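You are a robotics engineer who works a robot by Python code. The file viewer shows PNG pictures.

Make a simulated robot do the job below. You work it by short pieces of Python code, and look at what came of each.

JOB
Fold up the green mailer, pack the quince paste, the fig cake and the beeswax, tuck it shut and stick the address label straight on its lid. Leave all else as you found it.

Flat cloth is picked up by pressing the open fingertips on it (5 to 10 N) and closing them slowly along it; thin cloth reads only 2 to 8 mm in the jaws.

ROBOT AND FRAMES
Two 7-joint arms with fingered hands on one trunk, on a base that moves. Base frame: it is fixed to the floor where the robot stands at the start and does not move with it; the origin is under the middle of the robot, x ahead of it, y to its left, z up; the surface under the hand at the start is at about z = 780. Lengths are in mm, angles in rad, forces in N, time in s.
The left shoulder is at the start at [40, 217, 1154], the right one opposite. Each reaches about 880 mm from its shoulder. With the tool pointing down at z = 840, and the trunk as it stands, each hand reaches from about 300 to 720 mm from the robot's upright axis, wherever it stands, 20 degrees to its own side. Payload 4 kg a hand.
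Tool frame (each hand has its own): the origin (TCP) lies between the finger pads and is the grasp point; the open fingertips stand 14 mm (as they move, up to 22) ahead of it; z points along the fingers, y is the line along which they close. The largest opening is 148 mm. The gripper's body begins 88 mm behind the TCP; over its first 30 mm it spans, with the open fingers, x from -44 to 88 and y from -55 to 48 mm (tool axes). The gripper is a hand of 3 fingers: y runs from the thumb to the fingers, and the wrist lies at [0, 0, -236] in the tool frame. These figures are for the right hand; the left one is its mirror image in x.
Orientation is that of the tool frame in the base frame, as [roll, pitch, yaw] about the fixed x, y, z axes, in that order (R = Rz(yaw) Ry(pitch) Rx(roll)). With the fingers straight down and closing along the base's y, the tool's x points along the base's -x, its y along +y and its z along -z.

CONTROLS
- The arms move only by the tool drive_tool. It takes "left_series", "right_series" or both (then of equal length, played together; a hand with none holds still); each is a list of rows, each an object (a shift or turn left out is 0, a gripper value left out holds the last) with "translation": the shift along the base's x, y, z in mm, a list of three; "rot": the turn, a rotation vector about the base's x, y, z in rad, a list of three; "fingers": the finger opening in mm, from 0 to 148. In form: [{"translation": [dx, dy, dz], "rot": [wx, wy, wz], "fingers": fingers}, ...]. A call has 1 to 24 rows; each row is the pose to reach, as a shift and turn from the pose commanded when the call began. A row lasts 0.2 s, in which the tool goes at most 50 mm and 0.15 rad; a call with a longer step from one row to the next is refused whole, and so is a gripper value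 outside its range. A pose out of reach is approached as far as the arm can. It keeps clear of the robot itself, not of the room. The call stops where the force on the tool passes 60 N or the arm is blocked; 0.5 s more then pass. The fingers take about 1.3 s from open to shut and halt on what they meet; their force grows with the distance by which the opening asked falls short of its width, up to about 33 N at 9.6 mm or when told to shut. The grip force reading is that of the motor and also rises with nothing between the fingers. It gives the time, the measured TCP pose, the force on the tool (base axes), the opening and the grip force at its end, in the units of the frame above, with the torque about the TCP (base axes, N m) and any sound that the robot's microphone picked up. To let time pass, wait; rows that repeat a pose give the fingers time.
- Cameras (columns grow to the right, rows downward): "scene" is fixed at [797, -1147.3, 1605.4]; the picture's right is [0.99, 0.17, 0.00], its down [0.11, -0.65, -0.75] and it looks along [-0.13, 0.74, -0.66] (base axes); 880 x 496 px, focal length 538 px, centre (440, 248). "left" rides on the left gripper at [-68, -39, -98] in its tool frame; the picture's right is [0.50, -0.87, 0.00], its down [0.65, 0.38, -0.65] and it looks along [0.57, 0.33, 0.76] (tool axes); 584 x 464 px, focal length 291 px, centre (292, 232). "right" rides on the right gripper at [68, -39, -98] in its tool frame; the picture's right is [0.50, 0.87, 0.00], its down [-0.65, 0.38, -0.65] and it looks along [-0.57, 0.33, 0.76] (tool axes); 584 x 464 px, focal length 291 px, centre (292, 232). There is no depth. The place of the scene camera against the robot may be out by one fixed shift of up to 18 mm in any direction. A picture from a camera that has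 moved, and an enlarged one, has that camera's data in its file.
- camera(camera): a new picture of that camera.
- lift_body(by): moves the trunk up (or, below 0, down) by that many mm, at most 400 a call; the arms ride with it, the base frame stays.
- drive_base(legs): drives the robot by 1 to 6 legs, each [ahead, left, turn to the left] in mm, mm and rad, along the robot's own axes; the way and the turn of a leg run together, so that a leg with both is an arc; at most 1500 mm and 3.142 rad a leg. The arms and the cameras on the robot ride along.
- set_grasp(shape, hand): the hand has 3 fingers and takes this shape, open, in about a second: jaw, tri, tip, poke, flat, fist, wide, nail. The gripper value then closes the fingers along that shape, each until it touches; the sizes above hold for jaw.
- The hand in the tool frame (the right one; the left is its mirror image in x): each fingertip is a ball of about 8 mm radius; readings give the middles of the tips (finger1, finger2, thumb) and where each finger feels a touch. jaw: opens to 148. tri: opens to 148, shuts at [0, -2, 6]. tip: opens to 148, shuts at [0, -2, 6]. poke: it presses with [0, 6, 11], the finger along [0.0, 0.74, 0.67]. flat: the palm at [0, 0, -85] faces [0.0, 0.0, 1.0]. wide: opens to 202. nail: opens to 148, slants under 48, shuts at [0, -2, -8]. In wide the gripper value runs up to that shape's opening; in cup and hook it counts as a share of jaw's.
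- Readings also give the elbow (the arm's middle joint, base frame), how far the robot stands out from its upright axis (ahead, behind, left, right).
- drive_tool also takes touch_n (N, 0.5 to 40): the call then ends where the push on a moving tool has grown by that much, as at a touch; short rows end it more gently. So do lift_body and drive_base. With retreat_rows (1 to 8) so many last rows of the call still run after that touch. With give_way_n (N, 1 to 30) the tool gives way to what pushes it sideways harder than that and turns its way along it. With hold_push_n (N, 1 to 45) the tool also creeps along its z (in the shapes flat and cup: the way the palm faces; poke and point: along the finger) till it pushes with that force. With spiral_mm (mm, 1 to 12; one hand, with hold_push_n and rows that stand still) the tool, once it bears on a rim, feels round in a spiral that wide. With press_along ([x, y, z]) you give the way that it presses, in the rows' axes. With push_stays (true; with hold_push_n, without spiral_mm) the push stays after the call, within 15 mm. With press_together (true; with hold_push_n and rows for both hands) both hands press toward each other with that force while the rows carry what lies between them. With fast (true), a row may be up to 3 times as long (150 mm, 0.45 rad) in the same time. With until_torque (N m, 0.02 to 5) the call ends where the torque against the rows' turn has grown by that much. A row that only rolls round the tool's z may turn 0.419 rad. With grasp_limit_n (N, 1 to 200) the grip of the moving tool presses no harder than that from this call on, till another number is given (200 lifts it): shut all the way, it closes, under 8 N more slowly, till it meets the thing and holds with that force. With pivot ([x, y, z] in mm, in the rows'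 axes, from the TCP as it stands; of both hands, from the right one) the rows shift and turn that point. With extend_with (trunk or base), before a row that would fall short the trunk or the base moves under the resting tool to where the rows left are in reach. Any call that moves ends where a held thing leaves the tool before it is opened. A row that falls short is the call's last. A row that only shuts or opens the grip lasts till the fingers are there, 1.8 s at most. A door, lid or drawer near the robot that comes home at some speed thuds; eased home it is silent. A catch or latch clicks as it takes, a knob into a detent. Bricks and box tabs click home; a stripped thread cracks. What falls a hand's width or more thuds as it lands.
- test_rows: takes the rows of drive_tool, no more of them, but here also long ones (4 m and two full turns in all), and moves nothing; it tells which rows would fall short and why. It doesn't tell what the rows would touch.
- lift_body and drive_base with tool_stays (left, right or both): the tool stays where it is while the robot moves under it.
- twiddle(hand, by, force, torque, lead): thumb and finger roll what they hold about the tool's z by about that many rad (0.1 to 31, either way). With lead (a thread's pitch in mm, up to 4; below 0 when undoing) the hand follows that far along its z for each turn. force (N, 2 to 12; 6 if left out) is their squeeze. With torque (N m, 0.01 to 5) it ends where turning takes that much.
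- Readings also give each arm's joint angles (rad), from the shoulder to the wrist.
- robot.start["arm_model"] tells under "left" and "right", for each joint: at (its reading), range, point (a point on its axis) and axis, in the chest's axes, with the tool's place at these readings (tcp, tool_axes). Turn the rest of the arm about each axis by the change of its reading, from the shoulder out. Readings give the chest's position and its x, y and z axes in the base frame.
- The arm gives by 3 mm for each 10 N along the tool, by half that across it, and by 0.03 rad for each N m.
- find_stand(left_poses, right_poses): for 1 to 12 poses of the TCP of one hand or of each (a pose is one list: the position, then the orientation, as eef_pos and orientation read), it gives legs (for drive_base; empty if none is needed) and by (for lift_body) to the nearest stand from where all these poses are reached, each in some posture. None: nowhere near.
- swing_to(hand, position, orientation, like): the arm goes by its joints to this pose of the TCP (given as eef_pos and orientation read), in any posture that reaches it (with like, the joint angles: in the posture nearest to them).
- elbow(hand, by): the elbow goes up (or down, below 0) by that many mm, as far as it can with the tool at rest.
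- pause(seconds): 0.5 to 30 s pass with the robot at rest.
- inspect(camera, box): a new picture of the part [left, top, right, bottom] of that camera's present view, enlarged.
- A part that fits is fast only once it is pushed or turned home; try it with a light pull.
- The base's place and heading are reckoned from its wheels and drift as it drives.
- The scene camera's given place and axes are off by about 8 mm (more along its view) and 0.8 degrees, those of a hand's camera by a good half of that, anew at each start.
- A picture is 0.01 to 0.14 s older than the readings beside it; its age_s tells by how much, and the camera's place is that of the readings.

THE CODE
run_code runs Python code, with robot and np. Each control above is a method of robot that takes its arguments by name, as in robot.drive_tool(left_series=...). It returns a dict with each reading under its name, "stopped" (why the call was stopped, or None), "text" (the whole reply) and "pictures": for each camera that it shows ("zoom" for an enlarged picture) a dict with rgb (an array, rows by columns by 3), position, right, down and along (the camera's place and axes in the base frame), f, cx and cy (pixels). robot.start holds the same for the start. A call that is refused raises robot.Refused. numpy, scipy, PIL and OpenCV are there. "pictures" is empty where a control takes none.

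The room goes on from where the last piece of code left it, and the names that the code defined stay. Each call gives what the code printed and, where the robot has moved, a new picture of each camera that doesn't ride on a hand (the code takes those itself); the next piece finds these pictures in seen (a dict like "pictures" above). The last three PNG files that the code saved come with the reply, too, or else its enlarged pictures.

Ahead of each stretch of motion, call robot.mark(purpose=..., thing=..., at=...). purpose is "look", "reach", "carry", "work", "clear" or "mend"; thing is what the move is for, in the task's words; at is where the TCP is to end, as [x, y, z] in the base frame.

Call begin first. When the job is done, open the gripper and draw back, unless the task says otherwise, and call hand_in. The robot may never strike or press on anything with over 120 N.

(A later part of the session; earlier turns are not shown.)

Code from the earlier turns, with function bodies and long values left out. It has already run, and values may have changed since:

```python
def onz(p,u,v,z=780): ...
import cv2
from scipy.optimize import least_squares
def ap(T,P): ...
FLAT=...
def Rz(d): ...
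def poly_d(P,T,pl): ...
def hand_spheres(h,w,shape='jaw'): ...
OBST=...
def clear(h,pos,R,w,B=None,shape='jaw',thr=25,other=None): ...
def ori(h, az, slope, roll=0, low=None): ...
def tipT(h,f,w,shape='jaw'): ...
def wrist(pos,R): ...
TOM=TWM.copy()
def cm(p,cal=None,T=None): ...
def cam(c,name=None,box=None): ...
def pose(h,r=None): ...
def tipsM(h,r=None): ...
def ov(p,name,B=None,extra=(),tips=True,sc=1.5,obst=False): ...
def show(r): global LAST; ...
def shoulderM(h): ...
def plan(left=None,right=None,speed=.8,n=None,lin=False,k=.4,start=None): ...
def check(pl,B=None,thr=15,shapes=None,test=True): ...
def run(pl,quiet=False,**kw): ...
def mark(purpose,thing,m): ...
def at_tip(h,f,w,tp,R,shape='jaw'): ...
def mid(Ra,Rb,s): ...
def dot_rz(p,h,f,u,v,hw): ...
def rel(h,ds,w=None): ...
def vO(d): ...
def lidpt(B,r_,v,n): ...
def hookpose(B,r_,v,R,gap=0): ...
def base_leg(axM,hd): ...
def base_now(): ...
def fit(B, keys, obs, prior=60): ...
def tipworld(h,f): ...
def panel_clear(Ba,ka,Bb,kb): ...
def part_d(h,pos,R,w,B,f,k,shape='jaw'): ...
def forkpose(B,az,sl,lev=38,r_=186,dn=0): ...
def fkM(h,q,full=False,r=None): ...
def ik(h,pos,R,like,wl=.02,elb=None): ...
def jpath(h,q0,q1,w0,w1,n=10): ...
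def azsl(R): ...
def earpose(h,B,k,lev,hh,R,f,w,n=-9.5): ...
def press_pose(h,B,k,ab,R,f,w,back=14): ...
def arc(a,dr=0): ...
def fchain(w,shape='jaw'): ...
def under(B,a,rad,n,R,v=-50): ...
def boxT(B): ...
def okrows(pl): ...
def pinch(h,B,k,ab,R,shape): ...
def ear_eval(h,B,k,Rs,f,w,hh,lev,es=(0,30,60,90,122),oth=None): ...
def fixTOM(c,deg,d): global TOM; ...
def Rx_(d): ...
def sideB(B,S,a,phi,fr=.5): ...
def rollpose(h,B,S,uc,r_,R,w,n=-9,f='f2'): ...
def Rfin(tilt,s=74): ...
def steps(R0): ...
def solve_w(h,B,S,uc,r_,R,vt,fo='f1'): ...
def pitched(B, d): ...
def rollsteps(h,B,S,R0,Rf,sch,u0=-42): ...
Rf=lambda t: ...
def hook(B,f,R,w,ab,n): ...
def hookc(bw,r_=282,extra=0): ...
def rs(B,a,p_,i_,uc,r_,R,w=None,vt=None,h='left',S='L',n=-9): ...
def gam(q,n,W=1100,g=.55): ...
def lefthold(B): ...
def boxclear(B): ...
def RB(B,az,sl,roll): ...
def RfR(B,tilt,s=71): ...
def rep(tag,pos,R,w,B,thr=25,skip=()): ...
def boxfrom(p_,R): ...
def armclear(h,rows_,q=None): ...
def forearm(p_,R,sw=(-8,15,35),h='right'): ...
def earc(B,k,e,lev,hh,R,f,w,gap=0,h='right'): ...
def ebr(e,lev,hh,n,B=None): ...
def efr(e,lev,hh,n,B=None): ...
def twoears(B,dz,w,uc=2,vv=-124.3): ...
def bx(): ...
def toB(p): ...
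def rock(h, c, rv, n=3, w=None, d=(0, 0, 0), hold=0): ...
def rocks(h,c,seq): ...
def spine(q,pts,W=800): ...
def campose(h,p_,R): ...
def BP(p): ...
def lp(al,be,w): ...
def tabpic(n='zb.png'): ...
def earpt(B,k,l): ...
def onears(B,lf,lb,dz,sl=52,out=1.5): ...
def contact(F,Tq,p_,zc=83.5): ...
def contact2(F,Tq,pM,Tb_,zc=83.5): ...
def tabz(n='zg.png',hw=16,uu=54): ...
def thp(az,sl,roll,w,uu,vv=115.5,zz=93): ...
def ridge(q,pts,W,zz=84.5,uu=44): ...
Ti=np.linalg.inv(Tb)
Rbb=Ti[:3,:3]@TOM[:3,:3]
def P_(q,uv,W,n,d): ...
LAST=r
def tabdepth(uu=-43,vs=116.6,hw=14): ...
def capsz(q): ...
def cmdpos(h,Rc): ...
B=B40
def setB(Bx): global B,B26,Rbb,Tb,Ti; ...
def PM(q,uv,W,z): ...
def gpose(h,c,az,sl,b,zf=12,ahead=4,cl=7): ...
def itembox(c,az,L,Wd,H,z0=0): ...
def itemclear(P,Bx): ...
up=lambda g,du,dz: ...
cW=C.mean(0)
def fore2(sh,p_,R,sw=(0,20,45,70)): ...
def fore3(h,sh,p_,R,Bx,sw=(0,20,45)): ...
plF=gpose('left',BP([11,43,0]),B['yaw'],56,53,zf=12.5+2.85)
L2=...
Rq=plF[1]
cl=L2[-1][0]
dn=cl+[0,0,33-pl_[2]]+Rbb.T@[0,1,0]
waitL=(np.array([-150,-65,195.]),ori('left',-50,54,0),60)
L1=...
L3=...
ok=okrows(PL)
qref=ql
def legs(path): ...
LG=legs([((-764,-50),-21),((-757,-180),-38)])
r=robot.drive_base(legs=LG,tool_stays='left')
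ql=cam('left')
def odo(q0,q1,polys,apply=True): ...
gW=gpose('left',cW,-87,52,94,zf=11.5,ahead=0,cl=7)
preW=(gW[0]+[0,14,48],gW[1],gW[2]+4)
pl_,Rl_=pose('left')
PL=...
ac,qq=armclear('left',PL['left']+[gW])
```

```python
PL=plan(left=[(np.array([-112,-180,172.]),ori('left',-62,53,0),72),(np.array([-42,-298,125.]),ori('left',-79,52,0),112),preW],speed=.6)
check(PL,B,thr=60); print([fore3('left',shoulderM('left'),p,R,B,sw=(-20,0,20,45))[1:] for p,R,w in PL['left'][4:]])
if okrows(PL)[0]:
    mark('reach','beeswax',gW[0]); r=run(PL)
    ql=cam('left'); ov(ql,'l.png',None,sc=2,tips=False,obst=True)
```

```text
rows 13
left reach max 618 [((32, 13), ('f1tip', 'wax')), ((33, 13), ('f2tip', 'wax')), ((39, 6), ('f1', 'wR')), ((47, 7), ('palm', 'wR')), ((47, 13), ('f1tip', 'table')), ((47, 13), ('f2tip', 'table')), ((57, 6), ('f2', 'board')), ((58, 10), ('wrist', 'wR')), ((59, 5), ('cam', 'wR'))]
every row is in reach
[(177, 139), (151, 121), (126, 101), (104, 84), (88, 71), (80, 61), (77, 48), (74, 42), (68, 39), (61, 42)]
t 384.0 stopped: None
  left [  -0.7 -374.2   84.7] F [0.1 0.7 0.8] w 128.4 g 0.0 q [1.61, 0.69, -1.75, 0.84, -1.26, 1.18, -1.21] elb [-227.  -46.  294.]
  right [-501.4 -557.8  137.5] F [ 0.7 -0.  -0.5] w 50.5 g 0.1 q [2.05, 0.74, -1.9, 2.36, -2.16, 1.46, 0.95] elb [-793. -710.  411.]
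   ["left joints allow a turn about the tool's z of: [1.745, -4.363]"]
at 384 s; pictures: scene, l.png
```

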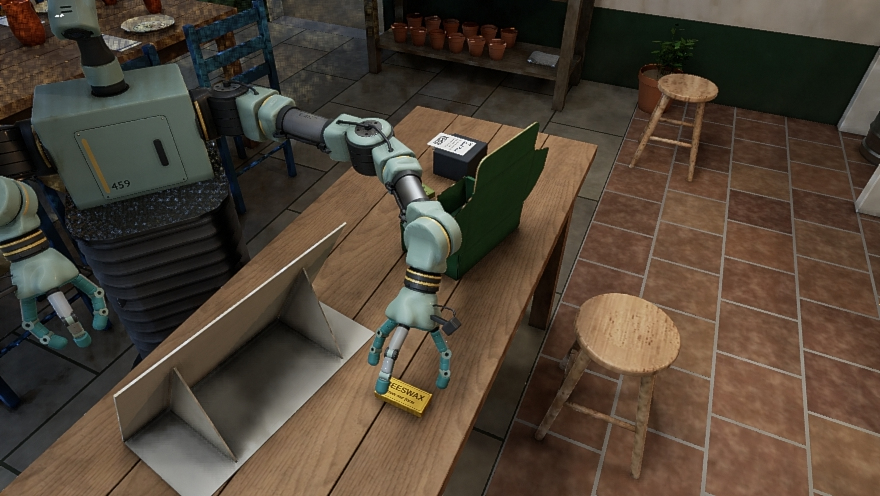

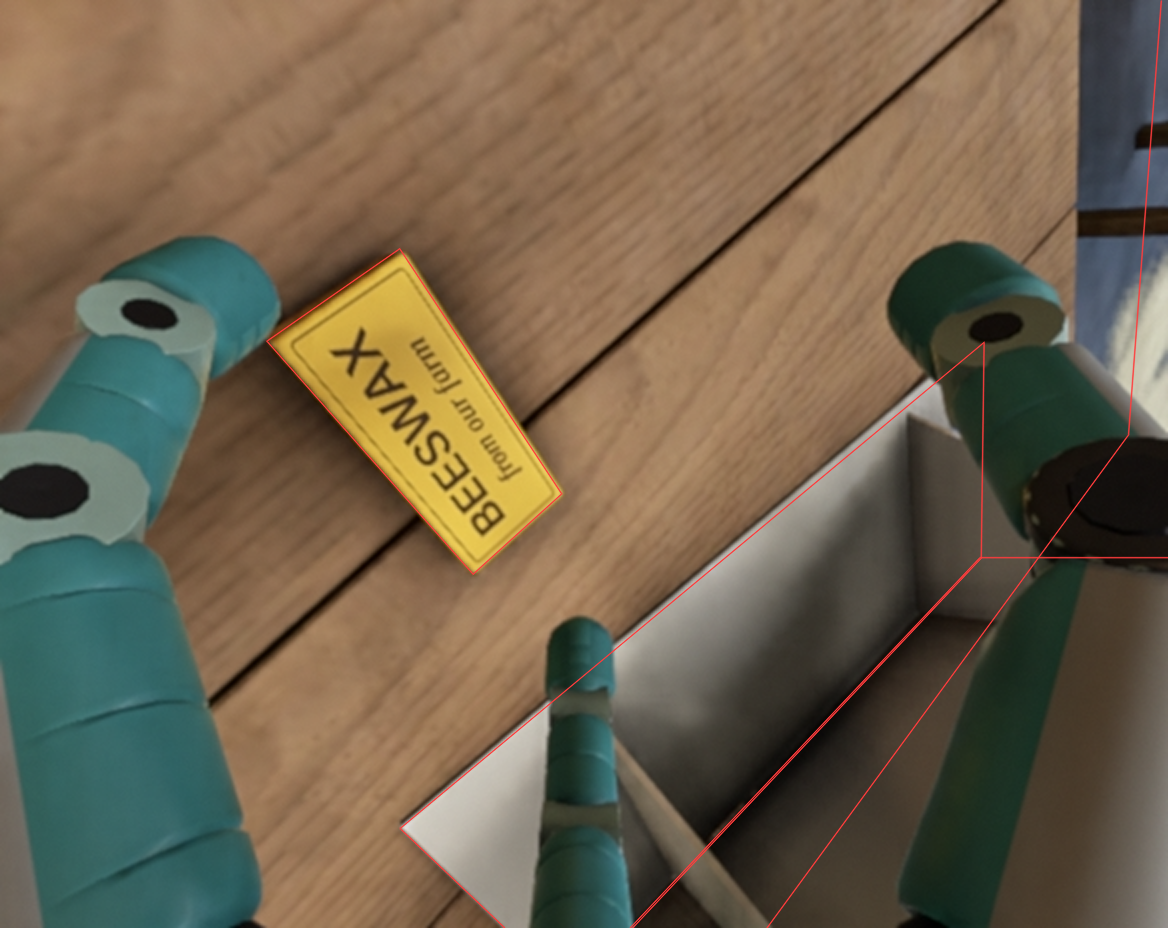

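```python
C=np.array([PM(ql,uv,1168,16) for uv in ((473,573),(268,342),(402,252),(561,494))]); cW2=C.mean(0); print(cW2,np.linalg.norm(C[1]-C[0]),np.linalg.norm(C[1]-C[2]))
gW=gpose('left',cW2,-88,52,94,zf=11.3,ahead=-1,cl=5)
Ld=plan(left=[(gW[0]+[0,2,12],gW[1],gW[2]+5),gW],n=5)['left']; Ld+=[(gW[0],gW[1],gW[2]-4)]+[(gW[0],gW[1],70)]*2
PL={'left':Ld}; ok=okrows(PL); print(ok,fore3('left',shoulderM('left'),gW[0],gW[1],B))
if ok[0]:
    r=run(PL,grasp_limit_n=10); print(tipsM('left'))
    ql=cam('left'); gam(ql,'l.png',900,.7)
    z=cam('scene',None,[350,300,480,430]); gam(z,'z.png',800,.8)
```

```text
[  -1.4 -365.2   16. ] 94.23030183172354 41.5249460074118
(True, 'every row is in reach') (625, 51, 38)
t 390.8 stopped: None
  left [   0.4 -384.4   34.4] F [ 1.3  0.1 -1.2] w 81.6 g 10.0 q [1.51, 0.63, -1.72, 0.73, -1.23, 1.15, -1.3] elb [-228.  -70.  263.]
  right [-501.4 -557.8  137.5] F [-0.3 -0.3  0.4] w 50.5 g 0.1 q [2.05, 0.74, -1.9, 2.36, -2.16, 1.46, 0.95] elb [-793. -710.  411.]
   ['left_mean force: [0.04, 0.01, -0.28]', 'left_touch: [[-47.4, 25.7, 5.6], [48.1, 25.4, 5.9], -]', 'right_mean force: [-0.09, -0.05, 0.07]', "left joints allow a turn about the tool's z of: [1.571, -4.538]"]
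{'f1': array([  53.4, -366.3,   12.6]), 'f2': array([ -53.5, -370.7,   13.8]), 'th': array([   2.1, -413.9,   52.4])}
at 392 s; pictures: scene, l.png, z.png
```

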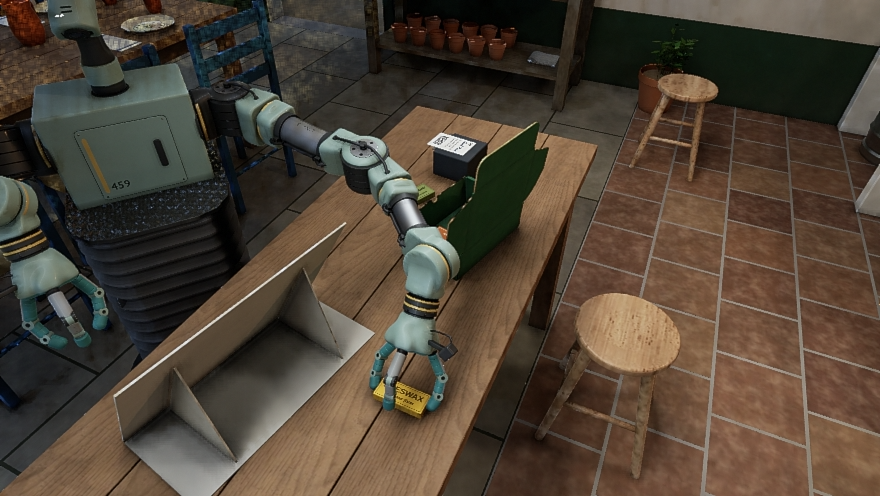

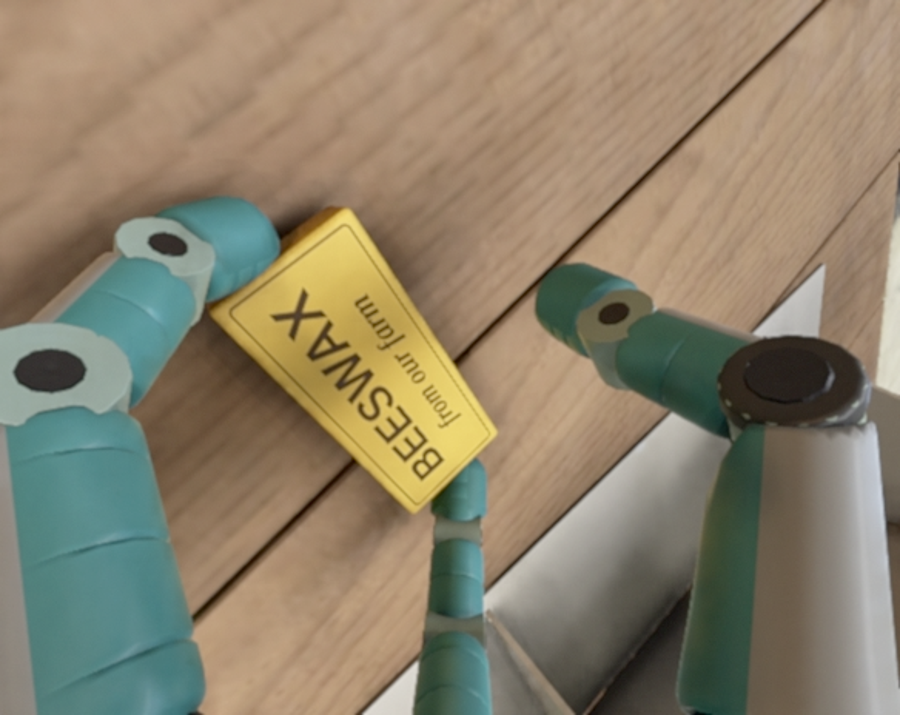

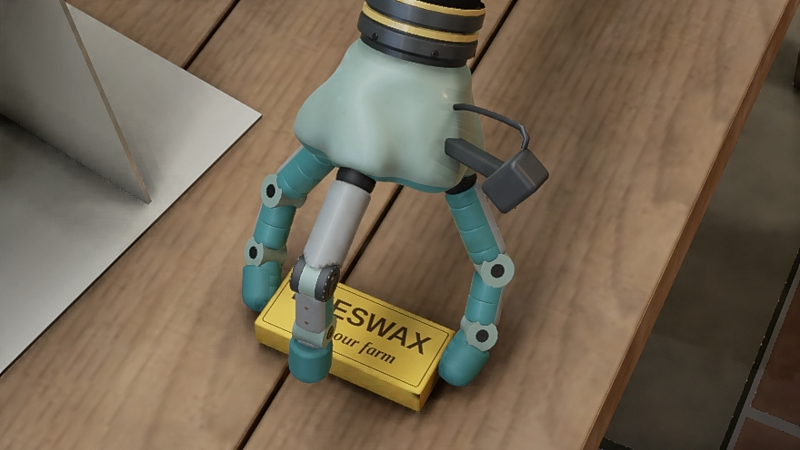

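```python
pl_,Rl_=pose('left'); Iw=(itembox(cW2+[0,-2,0],-2,94,41,16)-pl_)@Rl_
del OBST['wax']
Rw=ori('left',B['yaw']+4,52,0); plW=(BP([-6,2,0])-Rw@Iw.mean(0)+[0,0,8+22.3],Rw,70)
upw=lambda du,dz:(plW[0]+Rbb.T@[du,0,dz],Rw,70)
PL=plan(left=[(pl_+[0,4,30],Rl_,70),(np.array([-42,-298,125.]),ori('left',-79,52,0),70),(np.array([-115,-180,172.]),ori('left',-62,52,0),70),(np.array([-150,-50,180.]),ori('left',-38,52,0),70),upw(-32,98),upw(-6,56),upw(0,16)],speed=.6)
for i,(p,R,w) in enumerate(PL['left']): print(i,p.round(),clear('left',p,R,108,B,thr=30)[:2],itemclear(Iw@R.T+p,B)[:1],fore3('left',shoulderM('left'),p,R,B))
ok=okrows(PL); print(ok); print(ap(Ti,plW[0]),clear('left',plW[0],Rw,122,B,thr=25))
```

```text
0 [   0. -384.   34.] [(1, 'f1tip', 'table'), (2, 'f2tip', 'table')] [(234, 'board')] (627, 52, 37)
1 [   0. -382.   55.] [(22, 'f1tip', 'table'), (22, 'f2tip', 'table')] [(224, 'board')] (624, 53, 41)
2 [  -0. -377.   72.] [] [(213, 'board')] (619, 57, 44)
3 [  -7. -363.   88.] [] [(197, 'board')] (603, 63, 45)
4 [ -18. -341.  103.] [] [(175, 'board')] (580, 73, 49)
5 [ -33. -314.  117.] [] [(151, 'board')] (553, 76, 56)
6 [ -47. -289.  130.] [] [(127, 'board')] (527, 81, 67)
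7 [ -64. -264.  143.] [] [(104, 'board')] (498, 92, 76)
8 [ -82. -238.  155.] [] [(81, 'wR')] (468, 110, 90)
9 [-100. -210.  166.] [] [(60, 'wR')] (439, 133, 109)
10 [-115. -181.  172.] [] [(56, 'wR')] (414, 160, 129)
11 [-127. -149.  175.] [] [(54, 'wR')] (389, 186, 153)
12 [-138. -116.  178.] [] [(66, 'wR')] (367, 214, 179)
13 [-147.  -82.  179.] [] [(62, 'iR')] (351, 241, 202)
14 [-150.  -50.  180.] [] [(62, 'iR')] (342, 264, 219)
15 [-146.  -12.  179.] [] [(60, 'iR')] (343, 288, 229)
16 [-137.   29.  175.] [] [(57, 'iR')] (353, 313, 234)
17 [-125.   66.  170.] [] [(55, 'fw')] (367, 333, 233)
18 [-112.   92.  163.] [] [(51, 'fw')] (379, 342, 227)
19 [-100.  102.  156.] [] [(50, 'fw')] (386, 337, 216)
20 [-85.  99. 138.] [] [(50, 'fw')] (395, 327, 200)
21 [-74.  95. 113.] [(27, 'thtip', 'lid')] [(55, 'fw')] (403, 318, 186)
22 [-69.  94.  92.] [(21, 'thtip', 'lid')] [(58, 'fw')] (406, 313, 176)
23 [-68.  94.  73.] [(17, 'f1tip', 'fig'), (18, 'thtip', 'lid')] [(57, 'fw')] (409, 310, 159)
(True, 'every row is in reach')
[11.1  4.3 56.7] [(-1, 'f1tip', 'fig'), (1, 'f2tip', 'quince'), (12, 'thtip', 'lid'), (15, 'thtip', 'bw'), (19, 'f1tip', 'base'), (19, 'f2tip', 'base'), (22, 'f1tip', 'table'), (22, 'f2tip', 'table')]
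at 394 s; pictures: scene
```

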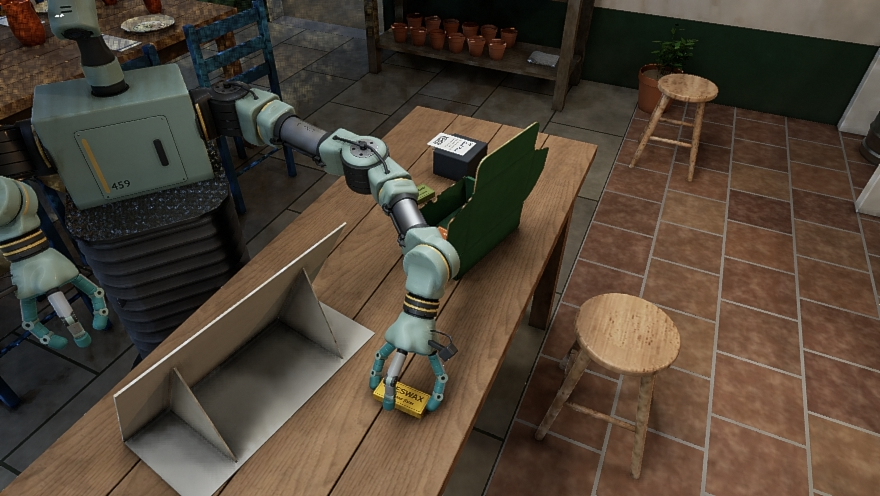

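```python
q2=cam('left'); d_=np.abs(q2['rgb'][130:340,130:330].astype(float)-ql['rgb'][130:340,130:330]).mean(); print('diff',d_)
g0=cv2.cvtColor(ql['rgb'],cv2.COLOR_RGB2GRAY); g1=cv2.cvtColor(q2['rgb'],cv2.COLOR_RGB2GRAY)
p0=np.float32([[[195,205]],[[275,298]],[[243,205]]]); p1,_,_=cv2.calcOpticalFlowPyrLK(g0,g1,p0,None); sh_=np.abs(p1-p0).max(); print(p1-p0)
if sh_<3:
    mark('carry','beeswax',plW[0]); r=run(PL); bx()
    ql=cam('left'); ov(ql,'l.png',B,sc=2,tips=False,obst=True)
    z=cam('scene',None,[370,150,530,290]); gam(z,'z.png',900,.7)
else: gam(q2,'l.png',900,.7)
```

```text
diff 1.7745555555555557
[[[ 0. -0.]]

 [[ 0.  0.]]

 [[ 0. -0.]]]
t 401.3 stopped: None
  left [-68.8  94.9  72.7] F [-0.7 -0.2 -0.4] w 81.3 g 9.7 q [2.3, 1.93, -2.12, 1.99, -2.52, 1.47, 0.18] elb [-429.  293.  204.]
  right [-501.3 -557.3  137.5] F [-0.2 -0.4  0.6] w 50.5 g 0.1 q [2.06, 0.74, -1.9, 2.35, -2.15, 1.46, 0.95] elb [-795. -707.  408.]
   ['left_touch: [[-48.5, 26.1, 5.7], [47.1, 25.0, 6.3], -]', "left joints allow a turn about the tool's z of: [3.491, -3.142]"]
left tcp [9.6, 5.1, 72.7] {'f1': [-10.6, 57.4, 51.0], 'f2': [-1.8, -49.2, 52.1], 'th': [39.1, 8.1, 90.6]}
right tcp [-241.2, -736.2, 137.5] {'f1': [-256.6, -763.9, 124.6], 'f2': [-250.2, -706.4, 125.5], 'th': [-209.9, -740.5, 145.3]}
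at 402 s; pictures: scene, l.png, z.png
```

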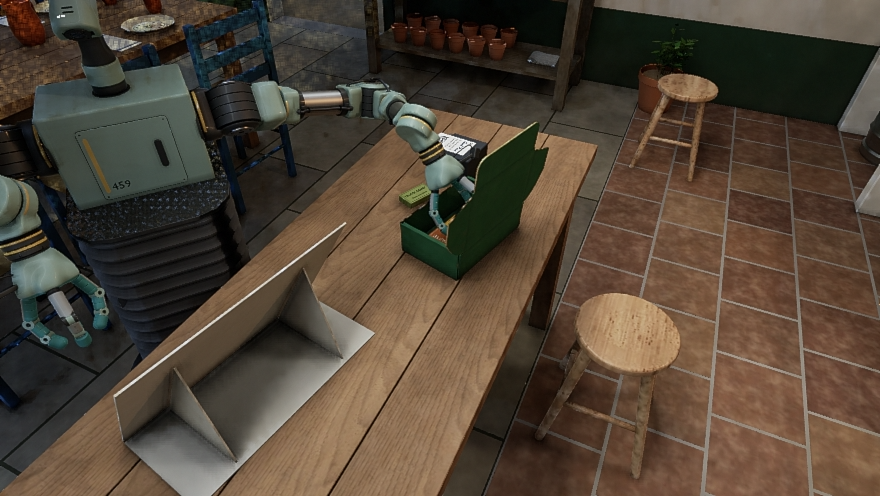

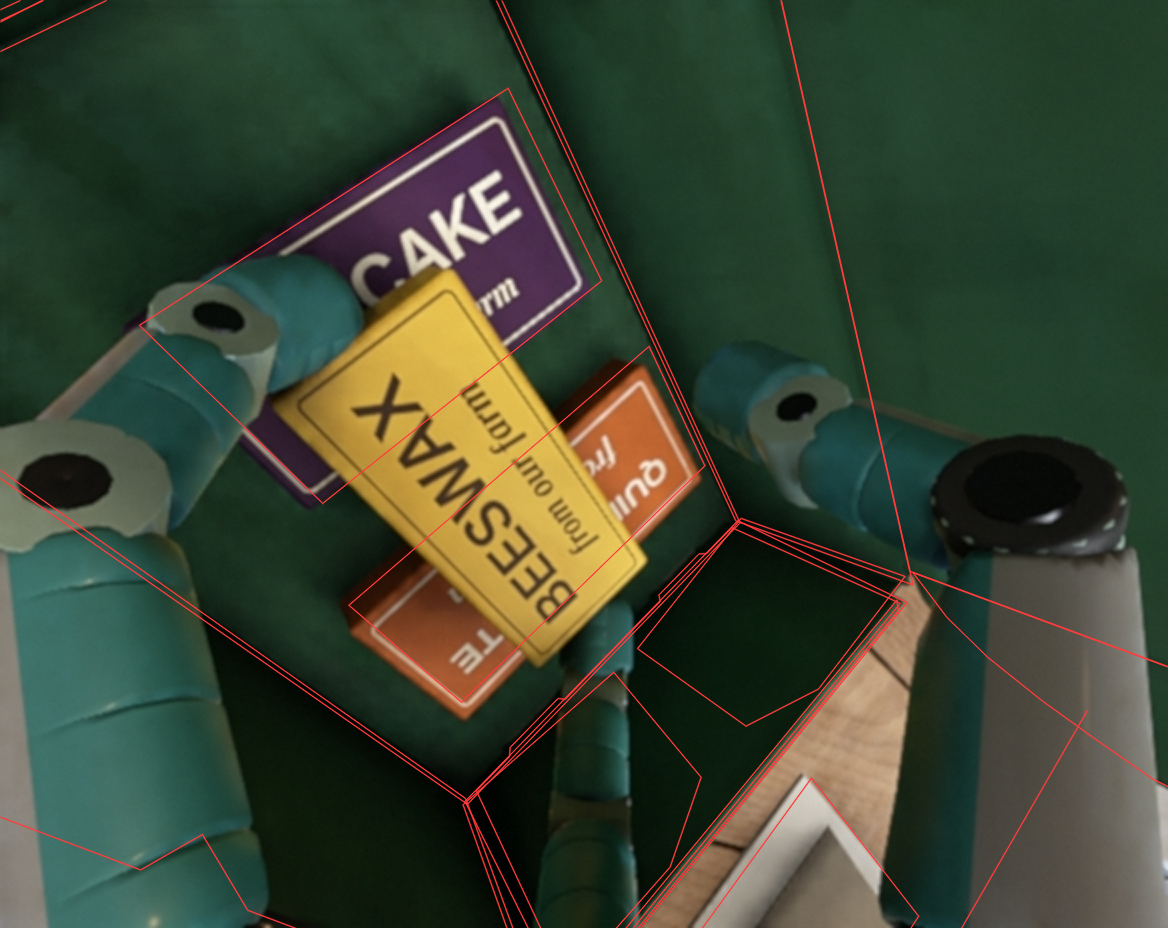

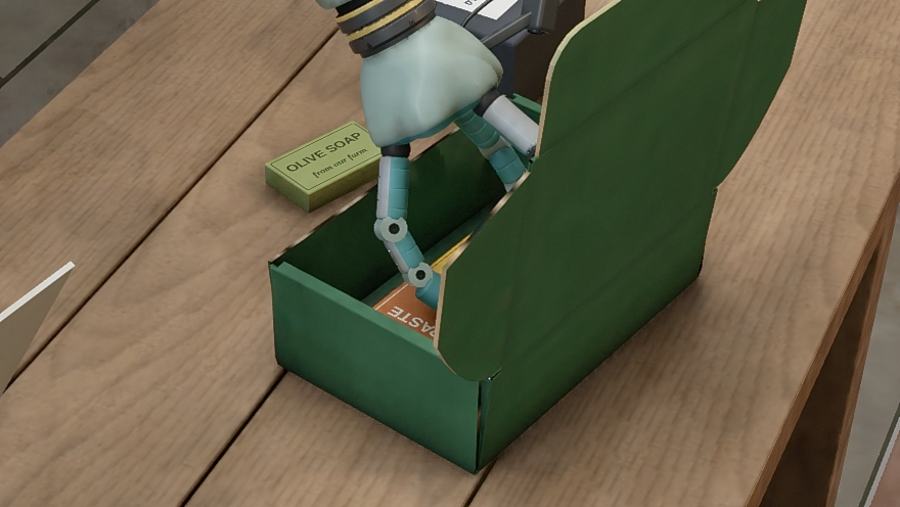

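```python
from scipy.optimize import brentq
def wingpose(h,Bx,beta,az,sl,roll,w,r_,a_=246):
    s=1 if h=='left' else -1; k='wL' if s>0 else 'wR'; Bb=dict(Bx,wL=beta,wR=beta); R=ori(h,Bx['yaw']-s*az,sl,s*roll); T=boxT(Bb)[k]
    P,Rr,N=hand_spheres(h,w); m=np.char.startswith(N,'f1'); Pm=P[m]@R.T; Rm_=Rr[m]-.7
    f=lambda n:(poly_d(Pm+at_tip(h,'f1',w,ap(T,[a_,s*(114+r_),n]),R),T,FLAT[k])-Rm_).min()
    ns=np.arange(-60,0,.5); i=next(i for i,n in enumerate(ns) if f(n)<0)
    return at_tip(h,'f1',w,ap(T,[a_,s*(114+r_),ns[i]]),R),R,w,Bb,ns[i]
def thumb_n(h,g):
    T=boxT(g[3])['lid']; return ap(np.linalg.inv(T),g[0]+g[1]@tipT(h,'th',g[2]))
for sl in (30,40):
  print('slope',sl)
  for beta,w,r_ in ((0,126,62),(15,122,60),(30,114,56),(45,104,52),(60,94,50)):
    try: az=brentq(lambda a:thumb_n('left',wingpose('left',B,beta,a,sl,30,w,r_))[2]-11.3,-15,60,xtol=.3)
    except Exception as e: az=np.nan; print(beta,e); continue
    g=wingpose('left',B,beta,az,sl,30,w,r_); print(beta,round(az,1),g[4],ap(Ti,g[0]).round(),thumb_n('left',g).round(),part_d('left',*g[:3],g[3],'f1','wL')[1].round(),clear('left',*g[:4],thr=12))
```

```text
slope 30
0 36.5 -31.0 [ 82. 122. 166.] [296.  72.  11.] [263. 194.  -3.] [(-1, 'f1', 'wL'), (-1, 'thtip', 'lid')]
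15 25.1 -25.5 [ 73. 119. 167.] [296.  73.  12.] [259. 191.  -6.] [(-1, 'f1', 'wL'), (0, 'thtip', 'lid')]
30 15.5 -22.5 [ 67. 113. 168.] [295.  73.  11.] [259. 191.  -6.] [(-1, 'f1', 'wL'), (-1, 'thtip', 'lid')]
45 6.7 -19.5 [ 62. 107. 169.] [292.  73.  11.] [259. 189.  -8.] [(-1, 'f1', 'wL'), (-1, 'thtip', 'lid')]
60 -2.9 -15.5 [ 59.  99. 170.] [289.  73.  11.] [258. 189.  -7.] [(-1, 'f1', 'wL'), (-1, 'thtip', 'lid')]
slope 40
0 39.5 -29.0 [ 78. 124. 167.] [290.  69.  12.] [268. 193.  -4.] [(-1, 'f1', 'wL'), (0, 'thtip', 'lid')]
15 29.0 -25.0 [ 69. 121. 168.] [290.  70.  11.] [268. 194.  -3.] [(-1, 'f1', 'wL'), (-1, 'thtip', 'lid')]
30 19.3 -21.0 [ 62. 114. 169.] [289.  70.  11.] [268. 194.  -3.] [(-1, 'f1', 'wL'), (-1, 'thtip', 'lid')]
45 10.3 -17.5 [ 58. 106. 170.] [287.  70.  11.] [267. 193.  -5.] [(-1, 'f1', 'wL'), (-1, 'thtip', 'lid')]
60 1.3 -13.5 [ 55.  97. 171.] [284.  69.  11.] [263. 187.  -8.] [(-1, 'f1', 'wL'), (-1, 'thtip', 'lid')]
at 402 s; pictures: none, as the robot has not moved
```

```python
SCH=[(0,38,126,62),(15,27.5,122,60),(30,18,114,56),(45,11,104,52),(60,9,94,50),(75,9,86,48),(90,9,80,47),(105,9,75,46),(120,9,70,46)]
def wingpath(h,Bx,sl=36):
    s=1 if h=='left' else -1; Rb=boxT(Bx)['base'][:3,:3]
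    G=[wingpose(h,Bx,b,az,sl,30,w,r_) for b,az,w,r_ in SCH]; g=G[0]
    ent=[(g[0]+Rb@[-75,s*24,8],g[1],136,g[3]),(g[0]+Rb@[-22,s*26,2],g[1],138,g[3]),(g[0]+Rb@[-5,s*16,0],g[1],136,g[3])]
    return ent+[x[:4] for x in G]
WL=wingpath('left',B); WR=wingpath('right',B)
for a,b in zip(WL,WR): print(a[3]['wL'],ap(Ti,a[0]).round(),ap(Ti,a[0]+a[1]@tipT('left','f1',a[2])).round(),thumb_n('left',a).round(),clear('left',*a,thr=22,other=('right',*b[:3]))[:5],clear('right',*b,thr=60,other=None)[-1:])
for ax,hd in (((-748,80),-6),((-748,110),-10),((-750,140),-14),((-752,100),-20)):
    shL=np.r_[ax,284.]+Rz(hd)@[40,216.6,0]; shR=np.r_[ax,284.]+Rz(hd)@[40,-216.6,0]
    print(ax,hd,[round(np.linalg.norm(wrist(*a[:2])-shL)) for a in WL[::2]],[fore3('right',shR,*a[:2],B,sw=(0,30))[:2] for a in WR[::3]], round(np.linalg.norm(np.array([-207,126,278])-shR)))
```

```text
0 [  5. 147. 174.] [ 56. 204. 171.] [299.  90.  86.] [] [(50, 'f2tip', 'fw')]
0 [ 58. 149. 168.] [109. 207. 165.] [298.  92.  32.] [(16, 'f1tip', 'wL'), (21, 'thtip', 'lid')] [(40, 'f2tip', 'eFR')]
0 [ 75. 139. 166.] [126. 196. 163.] [296.  82.  15.] [(3, 'thtip', 'lid'), (14, 'f1', 'wL'), (15, 'th', 'tuck'), (18, 'f2tip', 'pL'), (18, 'f2tip', 'sL')] [(58, 'palm', 'wR')]
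0 [ 80. 123. 166.] [128. 176. 163.] [293.  70.  11.] [(-1, 'f1', 'wL'), (-1, 'thtip', 'lid'), (14, 'th', 'tuck'), (20, 'f2tip', 'iL'), (20, 'f2tip', 'pL')] [(59, 'f1tip', 'lid')]
15 [ 70. 120. 168.] [106. 179. 164.] [293.  71.  12.] [(-1, 'f1', 'wL'), (0, 'thtip', 'lid'), (14, 'th', 'tuck')] [(55, 'f2tip', 'wR')]
30 [ 63. 113. 169.] [ 88. 174. 165.] [292.  71.  12.] [(-1, 'f1', 'wL'), (0, 'thtip', 'lid'), (16, 'th', 'tuck')] [(59, 'f2tip', 'wR')]
45 [ 56. 106. 170.] [ 72. 164. 167.] [289.  70.  15.] [(-1, 'f1', 'wL'), (4, 'thtip', 'lid'), (19, 'th', 'tuck')] [(57, 'f2tip', 'lid')]
60 [ 45.  95. 171.] [ 59. 149. 168.] [286.  63.  27.] [(-1, 'f1', 'wL'), (15, 'thtip', 'lid')] [(60, 'f2tip', 'sR')]
75 [ 40.  86. 172.] [ 52. 136. 168.] [283.  56.  34.] [(-1, 'f1tip', 'wL')] [(58, 'f2tip', 'wR')]
90 [ 37.  77. 172.] [ 49. 124. 168.] [280.  49.  38.] [(-1, 'f1tip', 'wL')] [(55, 'thtip', 'wR')]
105 [ 37.  67. 172.] [ 49. 111. 168.] [279.  40.  39.] [(-1, 'f1tip', 'wL')] [(55, 'palm', 'wR')]
120 [ 40.  58. 172.] [ 52.  99. 168.] [277.  32.  37.] [(-1, 'f1tip', 'wL')] [(42, 'th', 'tuck')]
(-748, 80) -6 [542, 603, 565, 517, 495, 490] [(444, 119), (522, 74), (505, 133), (507, 139)] 587
(-748, 110) -10 [524, 586, 549, 505, 484, 480] [(460, 121), (538, 79), (514, 148), (513, 156)] 589
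(-750, 140) -14 [509, 573, 538, 496, 476, 473] [(479, 122), (556, 82), (526, 165), (522, 174)] 593
(-752, 100) -20 [498, 559, 520, 472, 450, 445] [(502, 122), (580, 82), (557, 172), (555, 184)] 630
at 402 s; pictures: none, as the robot has not moved
```

```python
pl_,Rl_=pose('left'); dn=pl_+[0,0,-16.8]
L1=[(pl_,Rl_,70),(pl_*.5+dn*.5,Rl_,70),(pl_*.1+dn*.9,Rl_,70),(dn,Rl_,70),(dn,Rl_,70),(dn+[0,0,1],Rl_,112),(dn+[0,0,3],Rl_,121),(dn+[0,0,5],Rl_,122)]
waitL=(WL[0][0]+Rbb.T@[-22,0,4],WL[0][1],136)
L3=plan(left=[(dn+Rbb.T@[-6,0,36],Rl_,122),(dn+Rbb.T@[-34,10,100],mid(Rl_,waitL[1],.1),124),(dn+Rbb.T@[-45,80,135],mid(Rl_,waitL[1],.6),130),waitL],start={'left':L1[-1]},speed=.65)['left']
check({'left':L3},B,thr=30,test=False); ok=okrows({'left':L1+L3[1:]}); print(ok)
ac,qq=armclear('left',L3); print([a[3] for a in ac[::3]],qq.round(2))
if ok[0]:
    mark('carry','beeswax',dn); r=run({'left':L1},quiet=True,grasp_limit_n=10); print(r['stopped'],r['left_width'],r.get('left_touch'),r['left_wrist_force'])
    if r['left_width']>116:
        mark('reach','green mailer: left lid wing',waitL[0]); r=run({'left':L3})
    ql=cam('left'); ov(ql,'l.png',B,sc=2,tips=False,obst=True)
```

```text
rows 15
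left reach max 592 [((3, 0), ('f1tip', 'fig')), ((6, 0), ('f2tip', 'quince')), ((13, 0), ('thtip', 'lid')), ((19, 0), ('thtip', 'bw')), ((23, 0), ('f1tip', 'base')), ((23, 0), ('f2tip', 'base')), ((25, 0), ('f1', 'fw')), ((26, 0), ('f1tip', 'table')), ((26, 0), ('f2tip', 'table'))]
(True, 'every row is in reach')
[[-428.0, 292.0, 202.0], [-438.0, 299.0, 209.0], [-461.0, 306.0, 198.0], [-472.0, 309.0, 193.0], [-457.0, 307.0, 206.0], [-423.0, 296.0, 234.0]] [ 2.2  1.9 -1.6  1.  -1.7  1.8 -2.1]
None 121.7 None [-0.3, 0.0, 0.4]
t 410.1 stopped: None
  left [-60.5 238.4 179.3] F [ 0.3  0.1 -0.7] w 134.9 g 0.0 q [2.11, 1.88, -1.58, 1.03, -1.68, 1.77, -2.15] elb [-427.  297.  243.]
  right [-501.2 -557.3  137.6] F [ 0.1 -0.6 -0.5] w 50.5 g 0.1 q [2.06, 0.75, -1.9, 2.35, -2.15, 1.46, 0.94] elb [-796. -707.  411.]
   ["left joints allow a turn about the tool's z of: [0.873, -5.236]"]
at 410 s; pictures: scene, l.png
```

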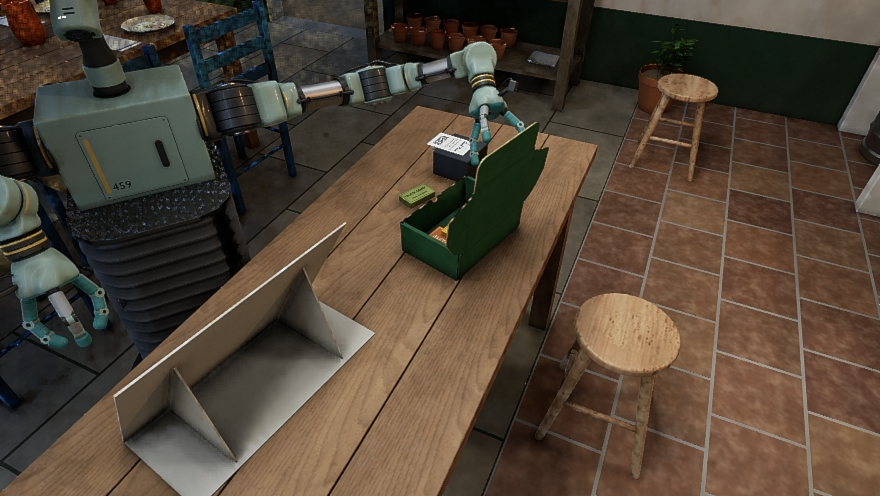

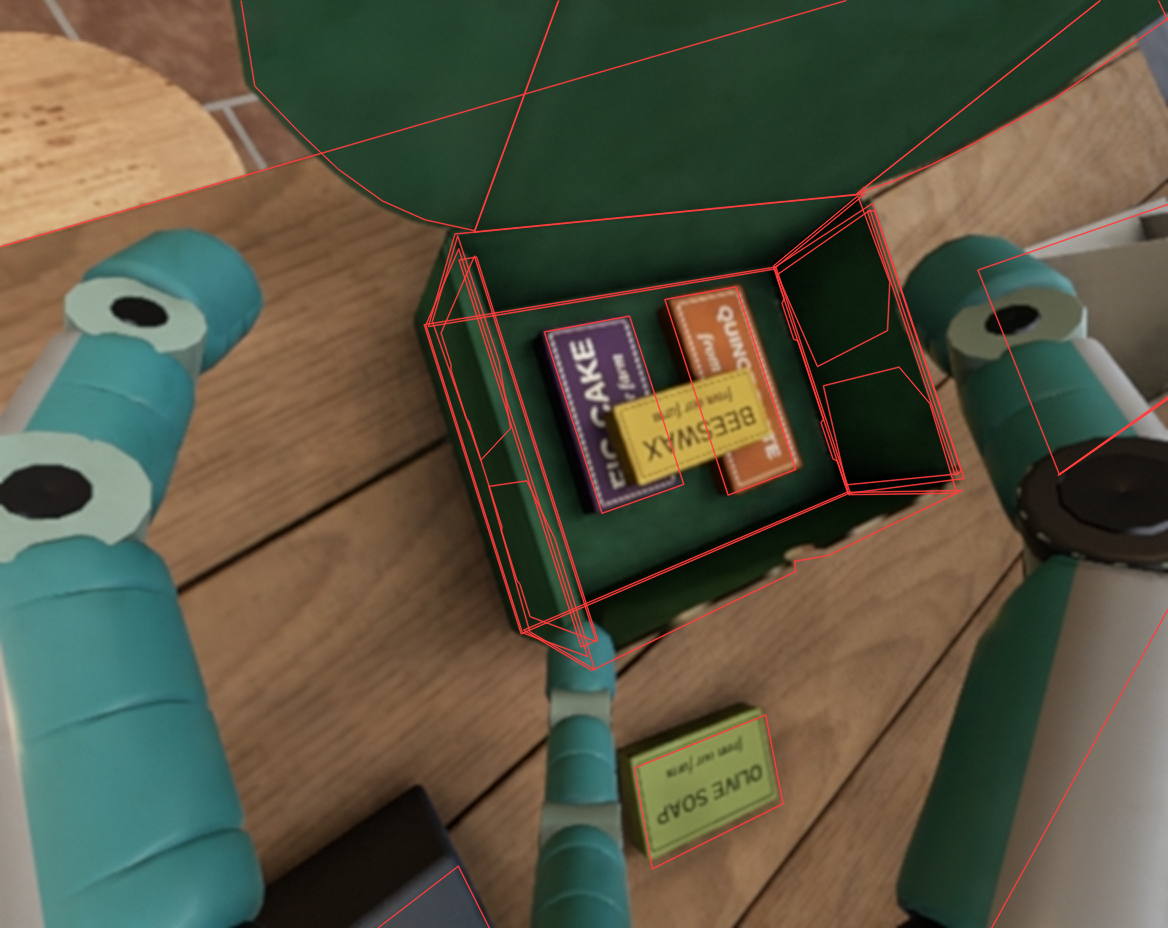

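```python
qref=ql
path=[((-764,-40),-23),((-750,100),-10)]
LG=legs(path); a0,h0=base_now(); pr_,Rr_=pose('right')
for (a,h) in [((-757,-110),-30),((-764,-40),-23),((-753,30),-16.5),((-750,100),-10)]:
    Q=Rz(h-h0); p=Q@(pr_-np.r_[a0,0])+np.r_[a,0]; print(p.round(),clear('right',p,Q@Rr_,50,B,thr=110)[:2])
mark('reach','green mailer: lid wings',waitL[0])
r=robot.drive_base(legs=LG,tool_stays='left'); show(r); print(base_now())
ql=cam('left'); ov(ql,'l.png',B,sc=2,tips=False,obst=True)
```

```text
[([-756.0, -139.0], -34), ([-756.0, -106.0], -31), ([-759.0, -73.0], -27), ([-764.0, -40.0], -23)]
   [([-758.0, -5.0], -20), ([-753.0, 30.0], -16), ([-751.0, 65.0], -13), ([-750.0, 100.0], -10)]
[-449. -455.  138.] []
[-416. -345.  138.] [(105, 'thtip', 'board')]
[-373. -234.  138.] [(86, 'thtip', 'board')]
[-343. -119.  138.] []
t 416.5 stopped: None
  left [-58.1 226.5 179. ] F [ 0.6 -0.8  0.1] w 135.0 g 0.0 q [1.99, 0.96, -2.1, 1.57, -1.08, 0.56, -1.15] elb [-402.  540.  363.]
  right [-344.6 -130.5  137.5] F [-0.4 -0.4 -0.3] w 50.5 g 0.1 q [2.06, 0.74, -1.89, 2.36, -2.15, 1.46, 0.94] elb [-536. -396.  410.]
(array([-750.5,   94.1]), np.float64(-10.60031441342258))
at 417 s; pictures: scene, l.png
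```

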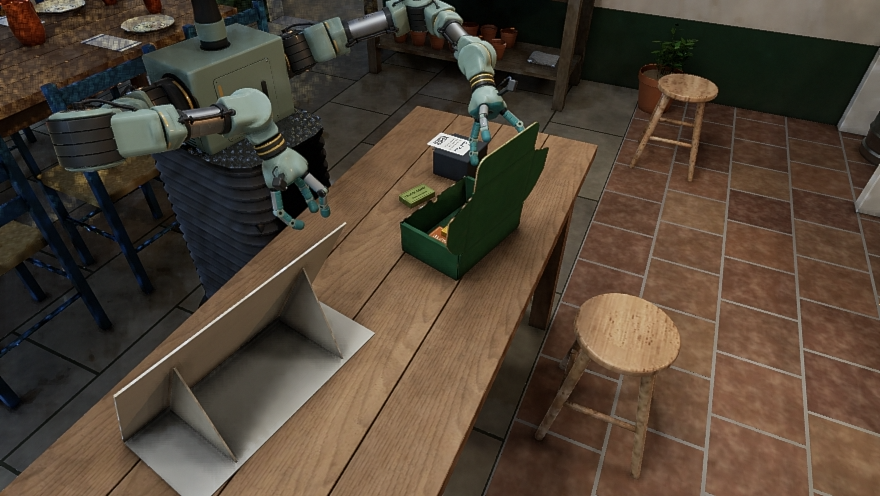

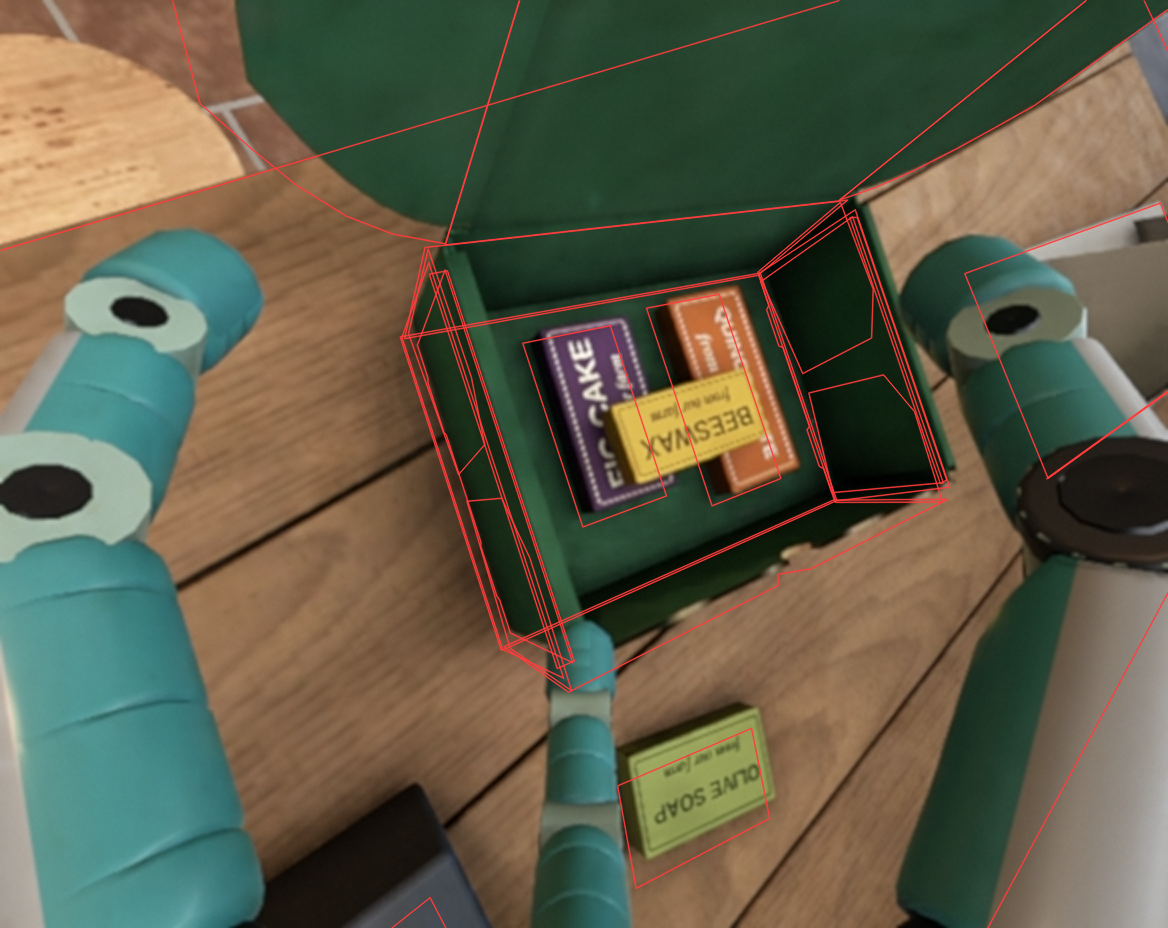

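```python
odo(qref,ql,[([(270,340),(400,220),(410,340),(500,640),(520,690),(400,770),(280,860),(200,640)],0),([(650,680),(950,510),(960,600),(880,900),(660,900),(790,810),(780,690)],0),([(640,770),(760,715),(778,795),(655,855)],18),([(615,405),(745,372),(770,430),(638,483)],37)])
ql['T']=TOM.copy(); print(base_now())
B42=fit(B,['u','v','yaw','bw','lid','wL'],[(ql,2,'base',(82,125.4,0),(414,322)),(ql,2,'base',(-82,125.4,0),(518,630)),(ql,2,'wL',(229,184),(246,78)),(ql,2,'wL',(162,114),(466,231)),(ql,2,'sR',(-82,-204.5,0),(955,467)),(ql,2,'fw',(-149,0),(788,553)),(ql,2,'wR',(162,-114),(860,191))],prior=5)
ov(ql,'l.png',B42,sc=2,tips=False,obst=True)
```

```text
166 [-147.  148.] [ 1.2 -0.8 12.6] 1.49
(array([-750.1,   94.2]), np.float64(-9.409562748129304))
{'u': -75.0, 'v': 93.9, 'yaw': -13.5, 'bw': 86.7, 'lid': 0.2, 'wL': -5.2} res [-0.   0.3 -2.1 -0.7 -0.2  0.1  1.6  0.   2.3  0.2  0.9  0.1 -5.1 -0.1]
at 417 s; pictures: l.png
```

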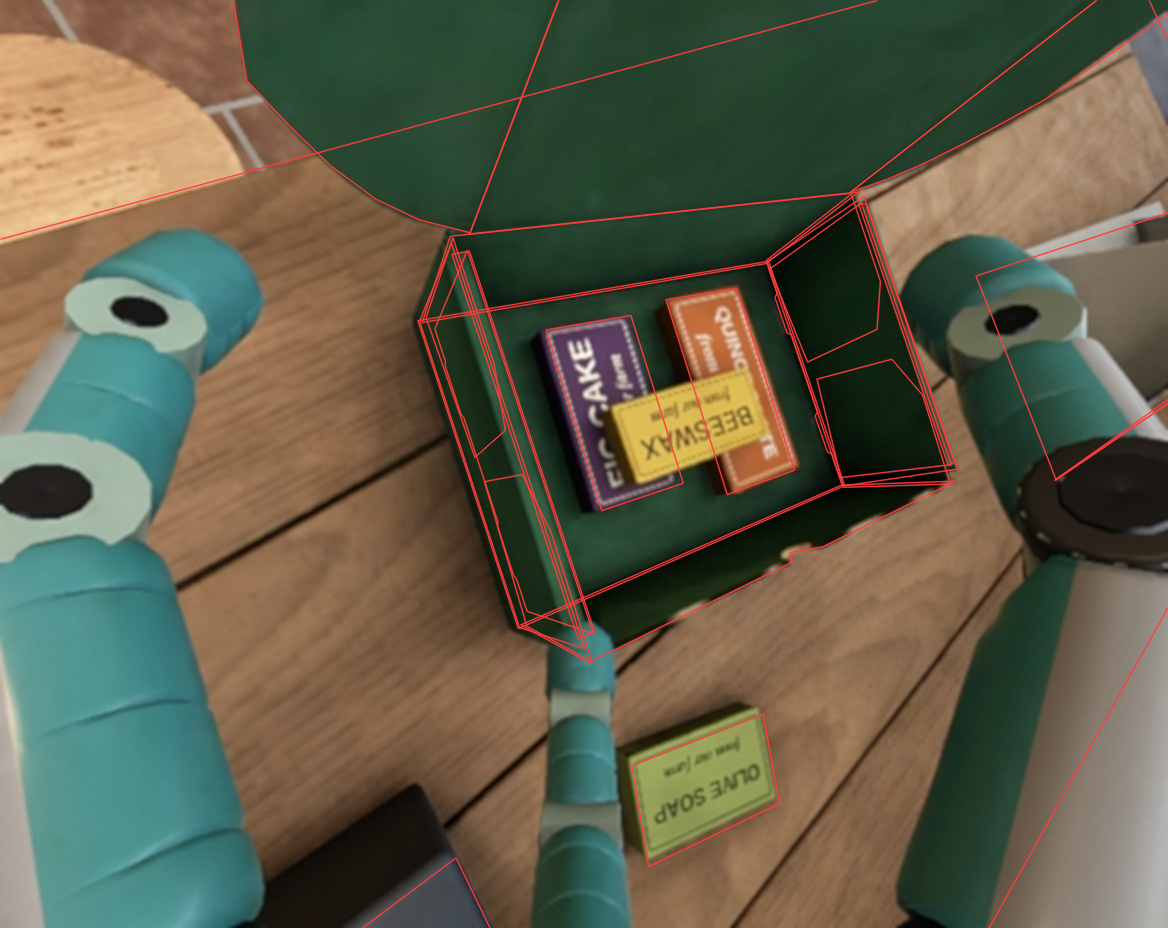

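```python
setB(dict(B,u=(B['u']+B42['u'])/2,v=(B['v']+B42['v'])/2,yaw=-14.3,bw=85.3,lid=1,wL=-3.5))
WL=wingpath('left',B); WR=wingpath('right',B)
eL=(WL[0][0]+Rbb.T@[18,0,-2],WL[0][1],138); eR=(WR[0][0]+Rbb.T@[18,0,-2],WR[0][1],138)
pr_,Rr_=pose('right')
PL=plan(left=[eL],right=[(np.array([-215,-75,178.]),mid(Rr_,eR[1],.7),110),eR],speed=.7)
check(PL,B,thr=35); print([forearm(p,R) for p,R,w in PL['right']])
if okrows(PL)[0]:
    mark('reach','green mailer: lid wings',eR[0]); r=run(PL); bx()
    ql=cam('left'); ov(ql,'l.png',B,sc=2,tips=False); qr=cam('right'); ov(qr,'r.png',B,sc=2,tips=False)
    zs=cam('scene',None,[380,100,580,290]); scz=1000/zs['rgb'].shape[1]; ov(zs,'z.png',B,sc=scz,tips=True)
```

```text
rows 10
left reach max 542 [((23, 10), ('f1tip', 'wL')), ((25, 10), ('f2tip', 'pL')), ((25, 10), ('f2tip', 'sL')), ((28, 9), ('f2tip', 'iL')), ((30, 9), ('f2tip', 'eFL'))]
right reach max 476 [((20, 10), ('f1tip', 'wR')), ((25, 10), ('f2tip', 'pR')), ((25, 10), ('f2tip', 'sR')), ((28, 10), ('f2tip', 'iR')), ((30, 10), ('f2tip', 'eFR'))]
every row is in reach
[223, 223, 221, 219, 215, 210, 196, 174, 149, 124, 104]
t 419.8 stopped: None
  left [-20.2 231.1 172.2] F [ 0.  -0.1  0.1] w 136.7 g 0.2 q [1.88, 0.87, -2.01, 1.38, -1.02, 0.63, -1.29] elb [-386.  516.  347.]
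  right [-94.  -55.2 172.8] F [ 0.  -0.8  0.4] w 139.2 g 0.1 q [1.85, 0.54, -1.89, 1.72, -2.33, 0.75, 0.29] elb [-457. -337.  363.]
   ["left joints allow a turn about the tool's z of: [1.745, -4.887]", "right joints allow a turn about the tool's z of: [3.665, -4.363]"]
left tcp [21.2, 147.7, 172.2] {'f1': [72.6, 205.3, 169.0], 'f2': [-29.0, 137.6, 113.4], 'th': [32.0, 90.7, 222.4]}
right tcp [20.4, -147.9, 172.8] {'f1': [71.7, -206.0, 169.3], 'f2': [-30.8, -138.3, 114.7], 'th': [32.2, -91.0, 222.8]}
at 420 s; pictures: scene, l.png, r.png, z.png
```

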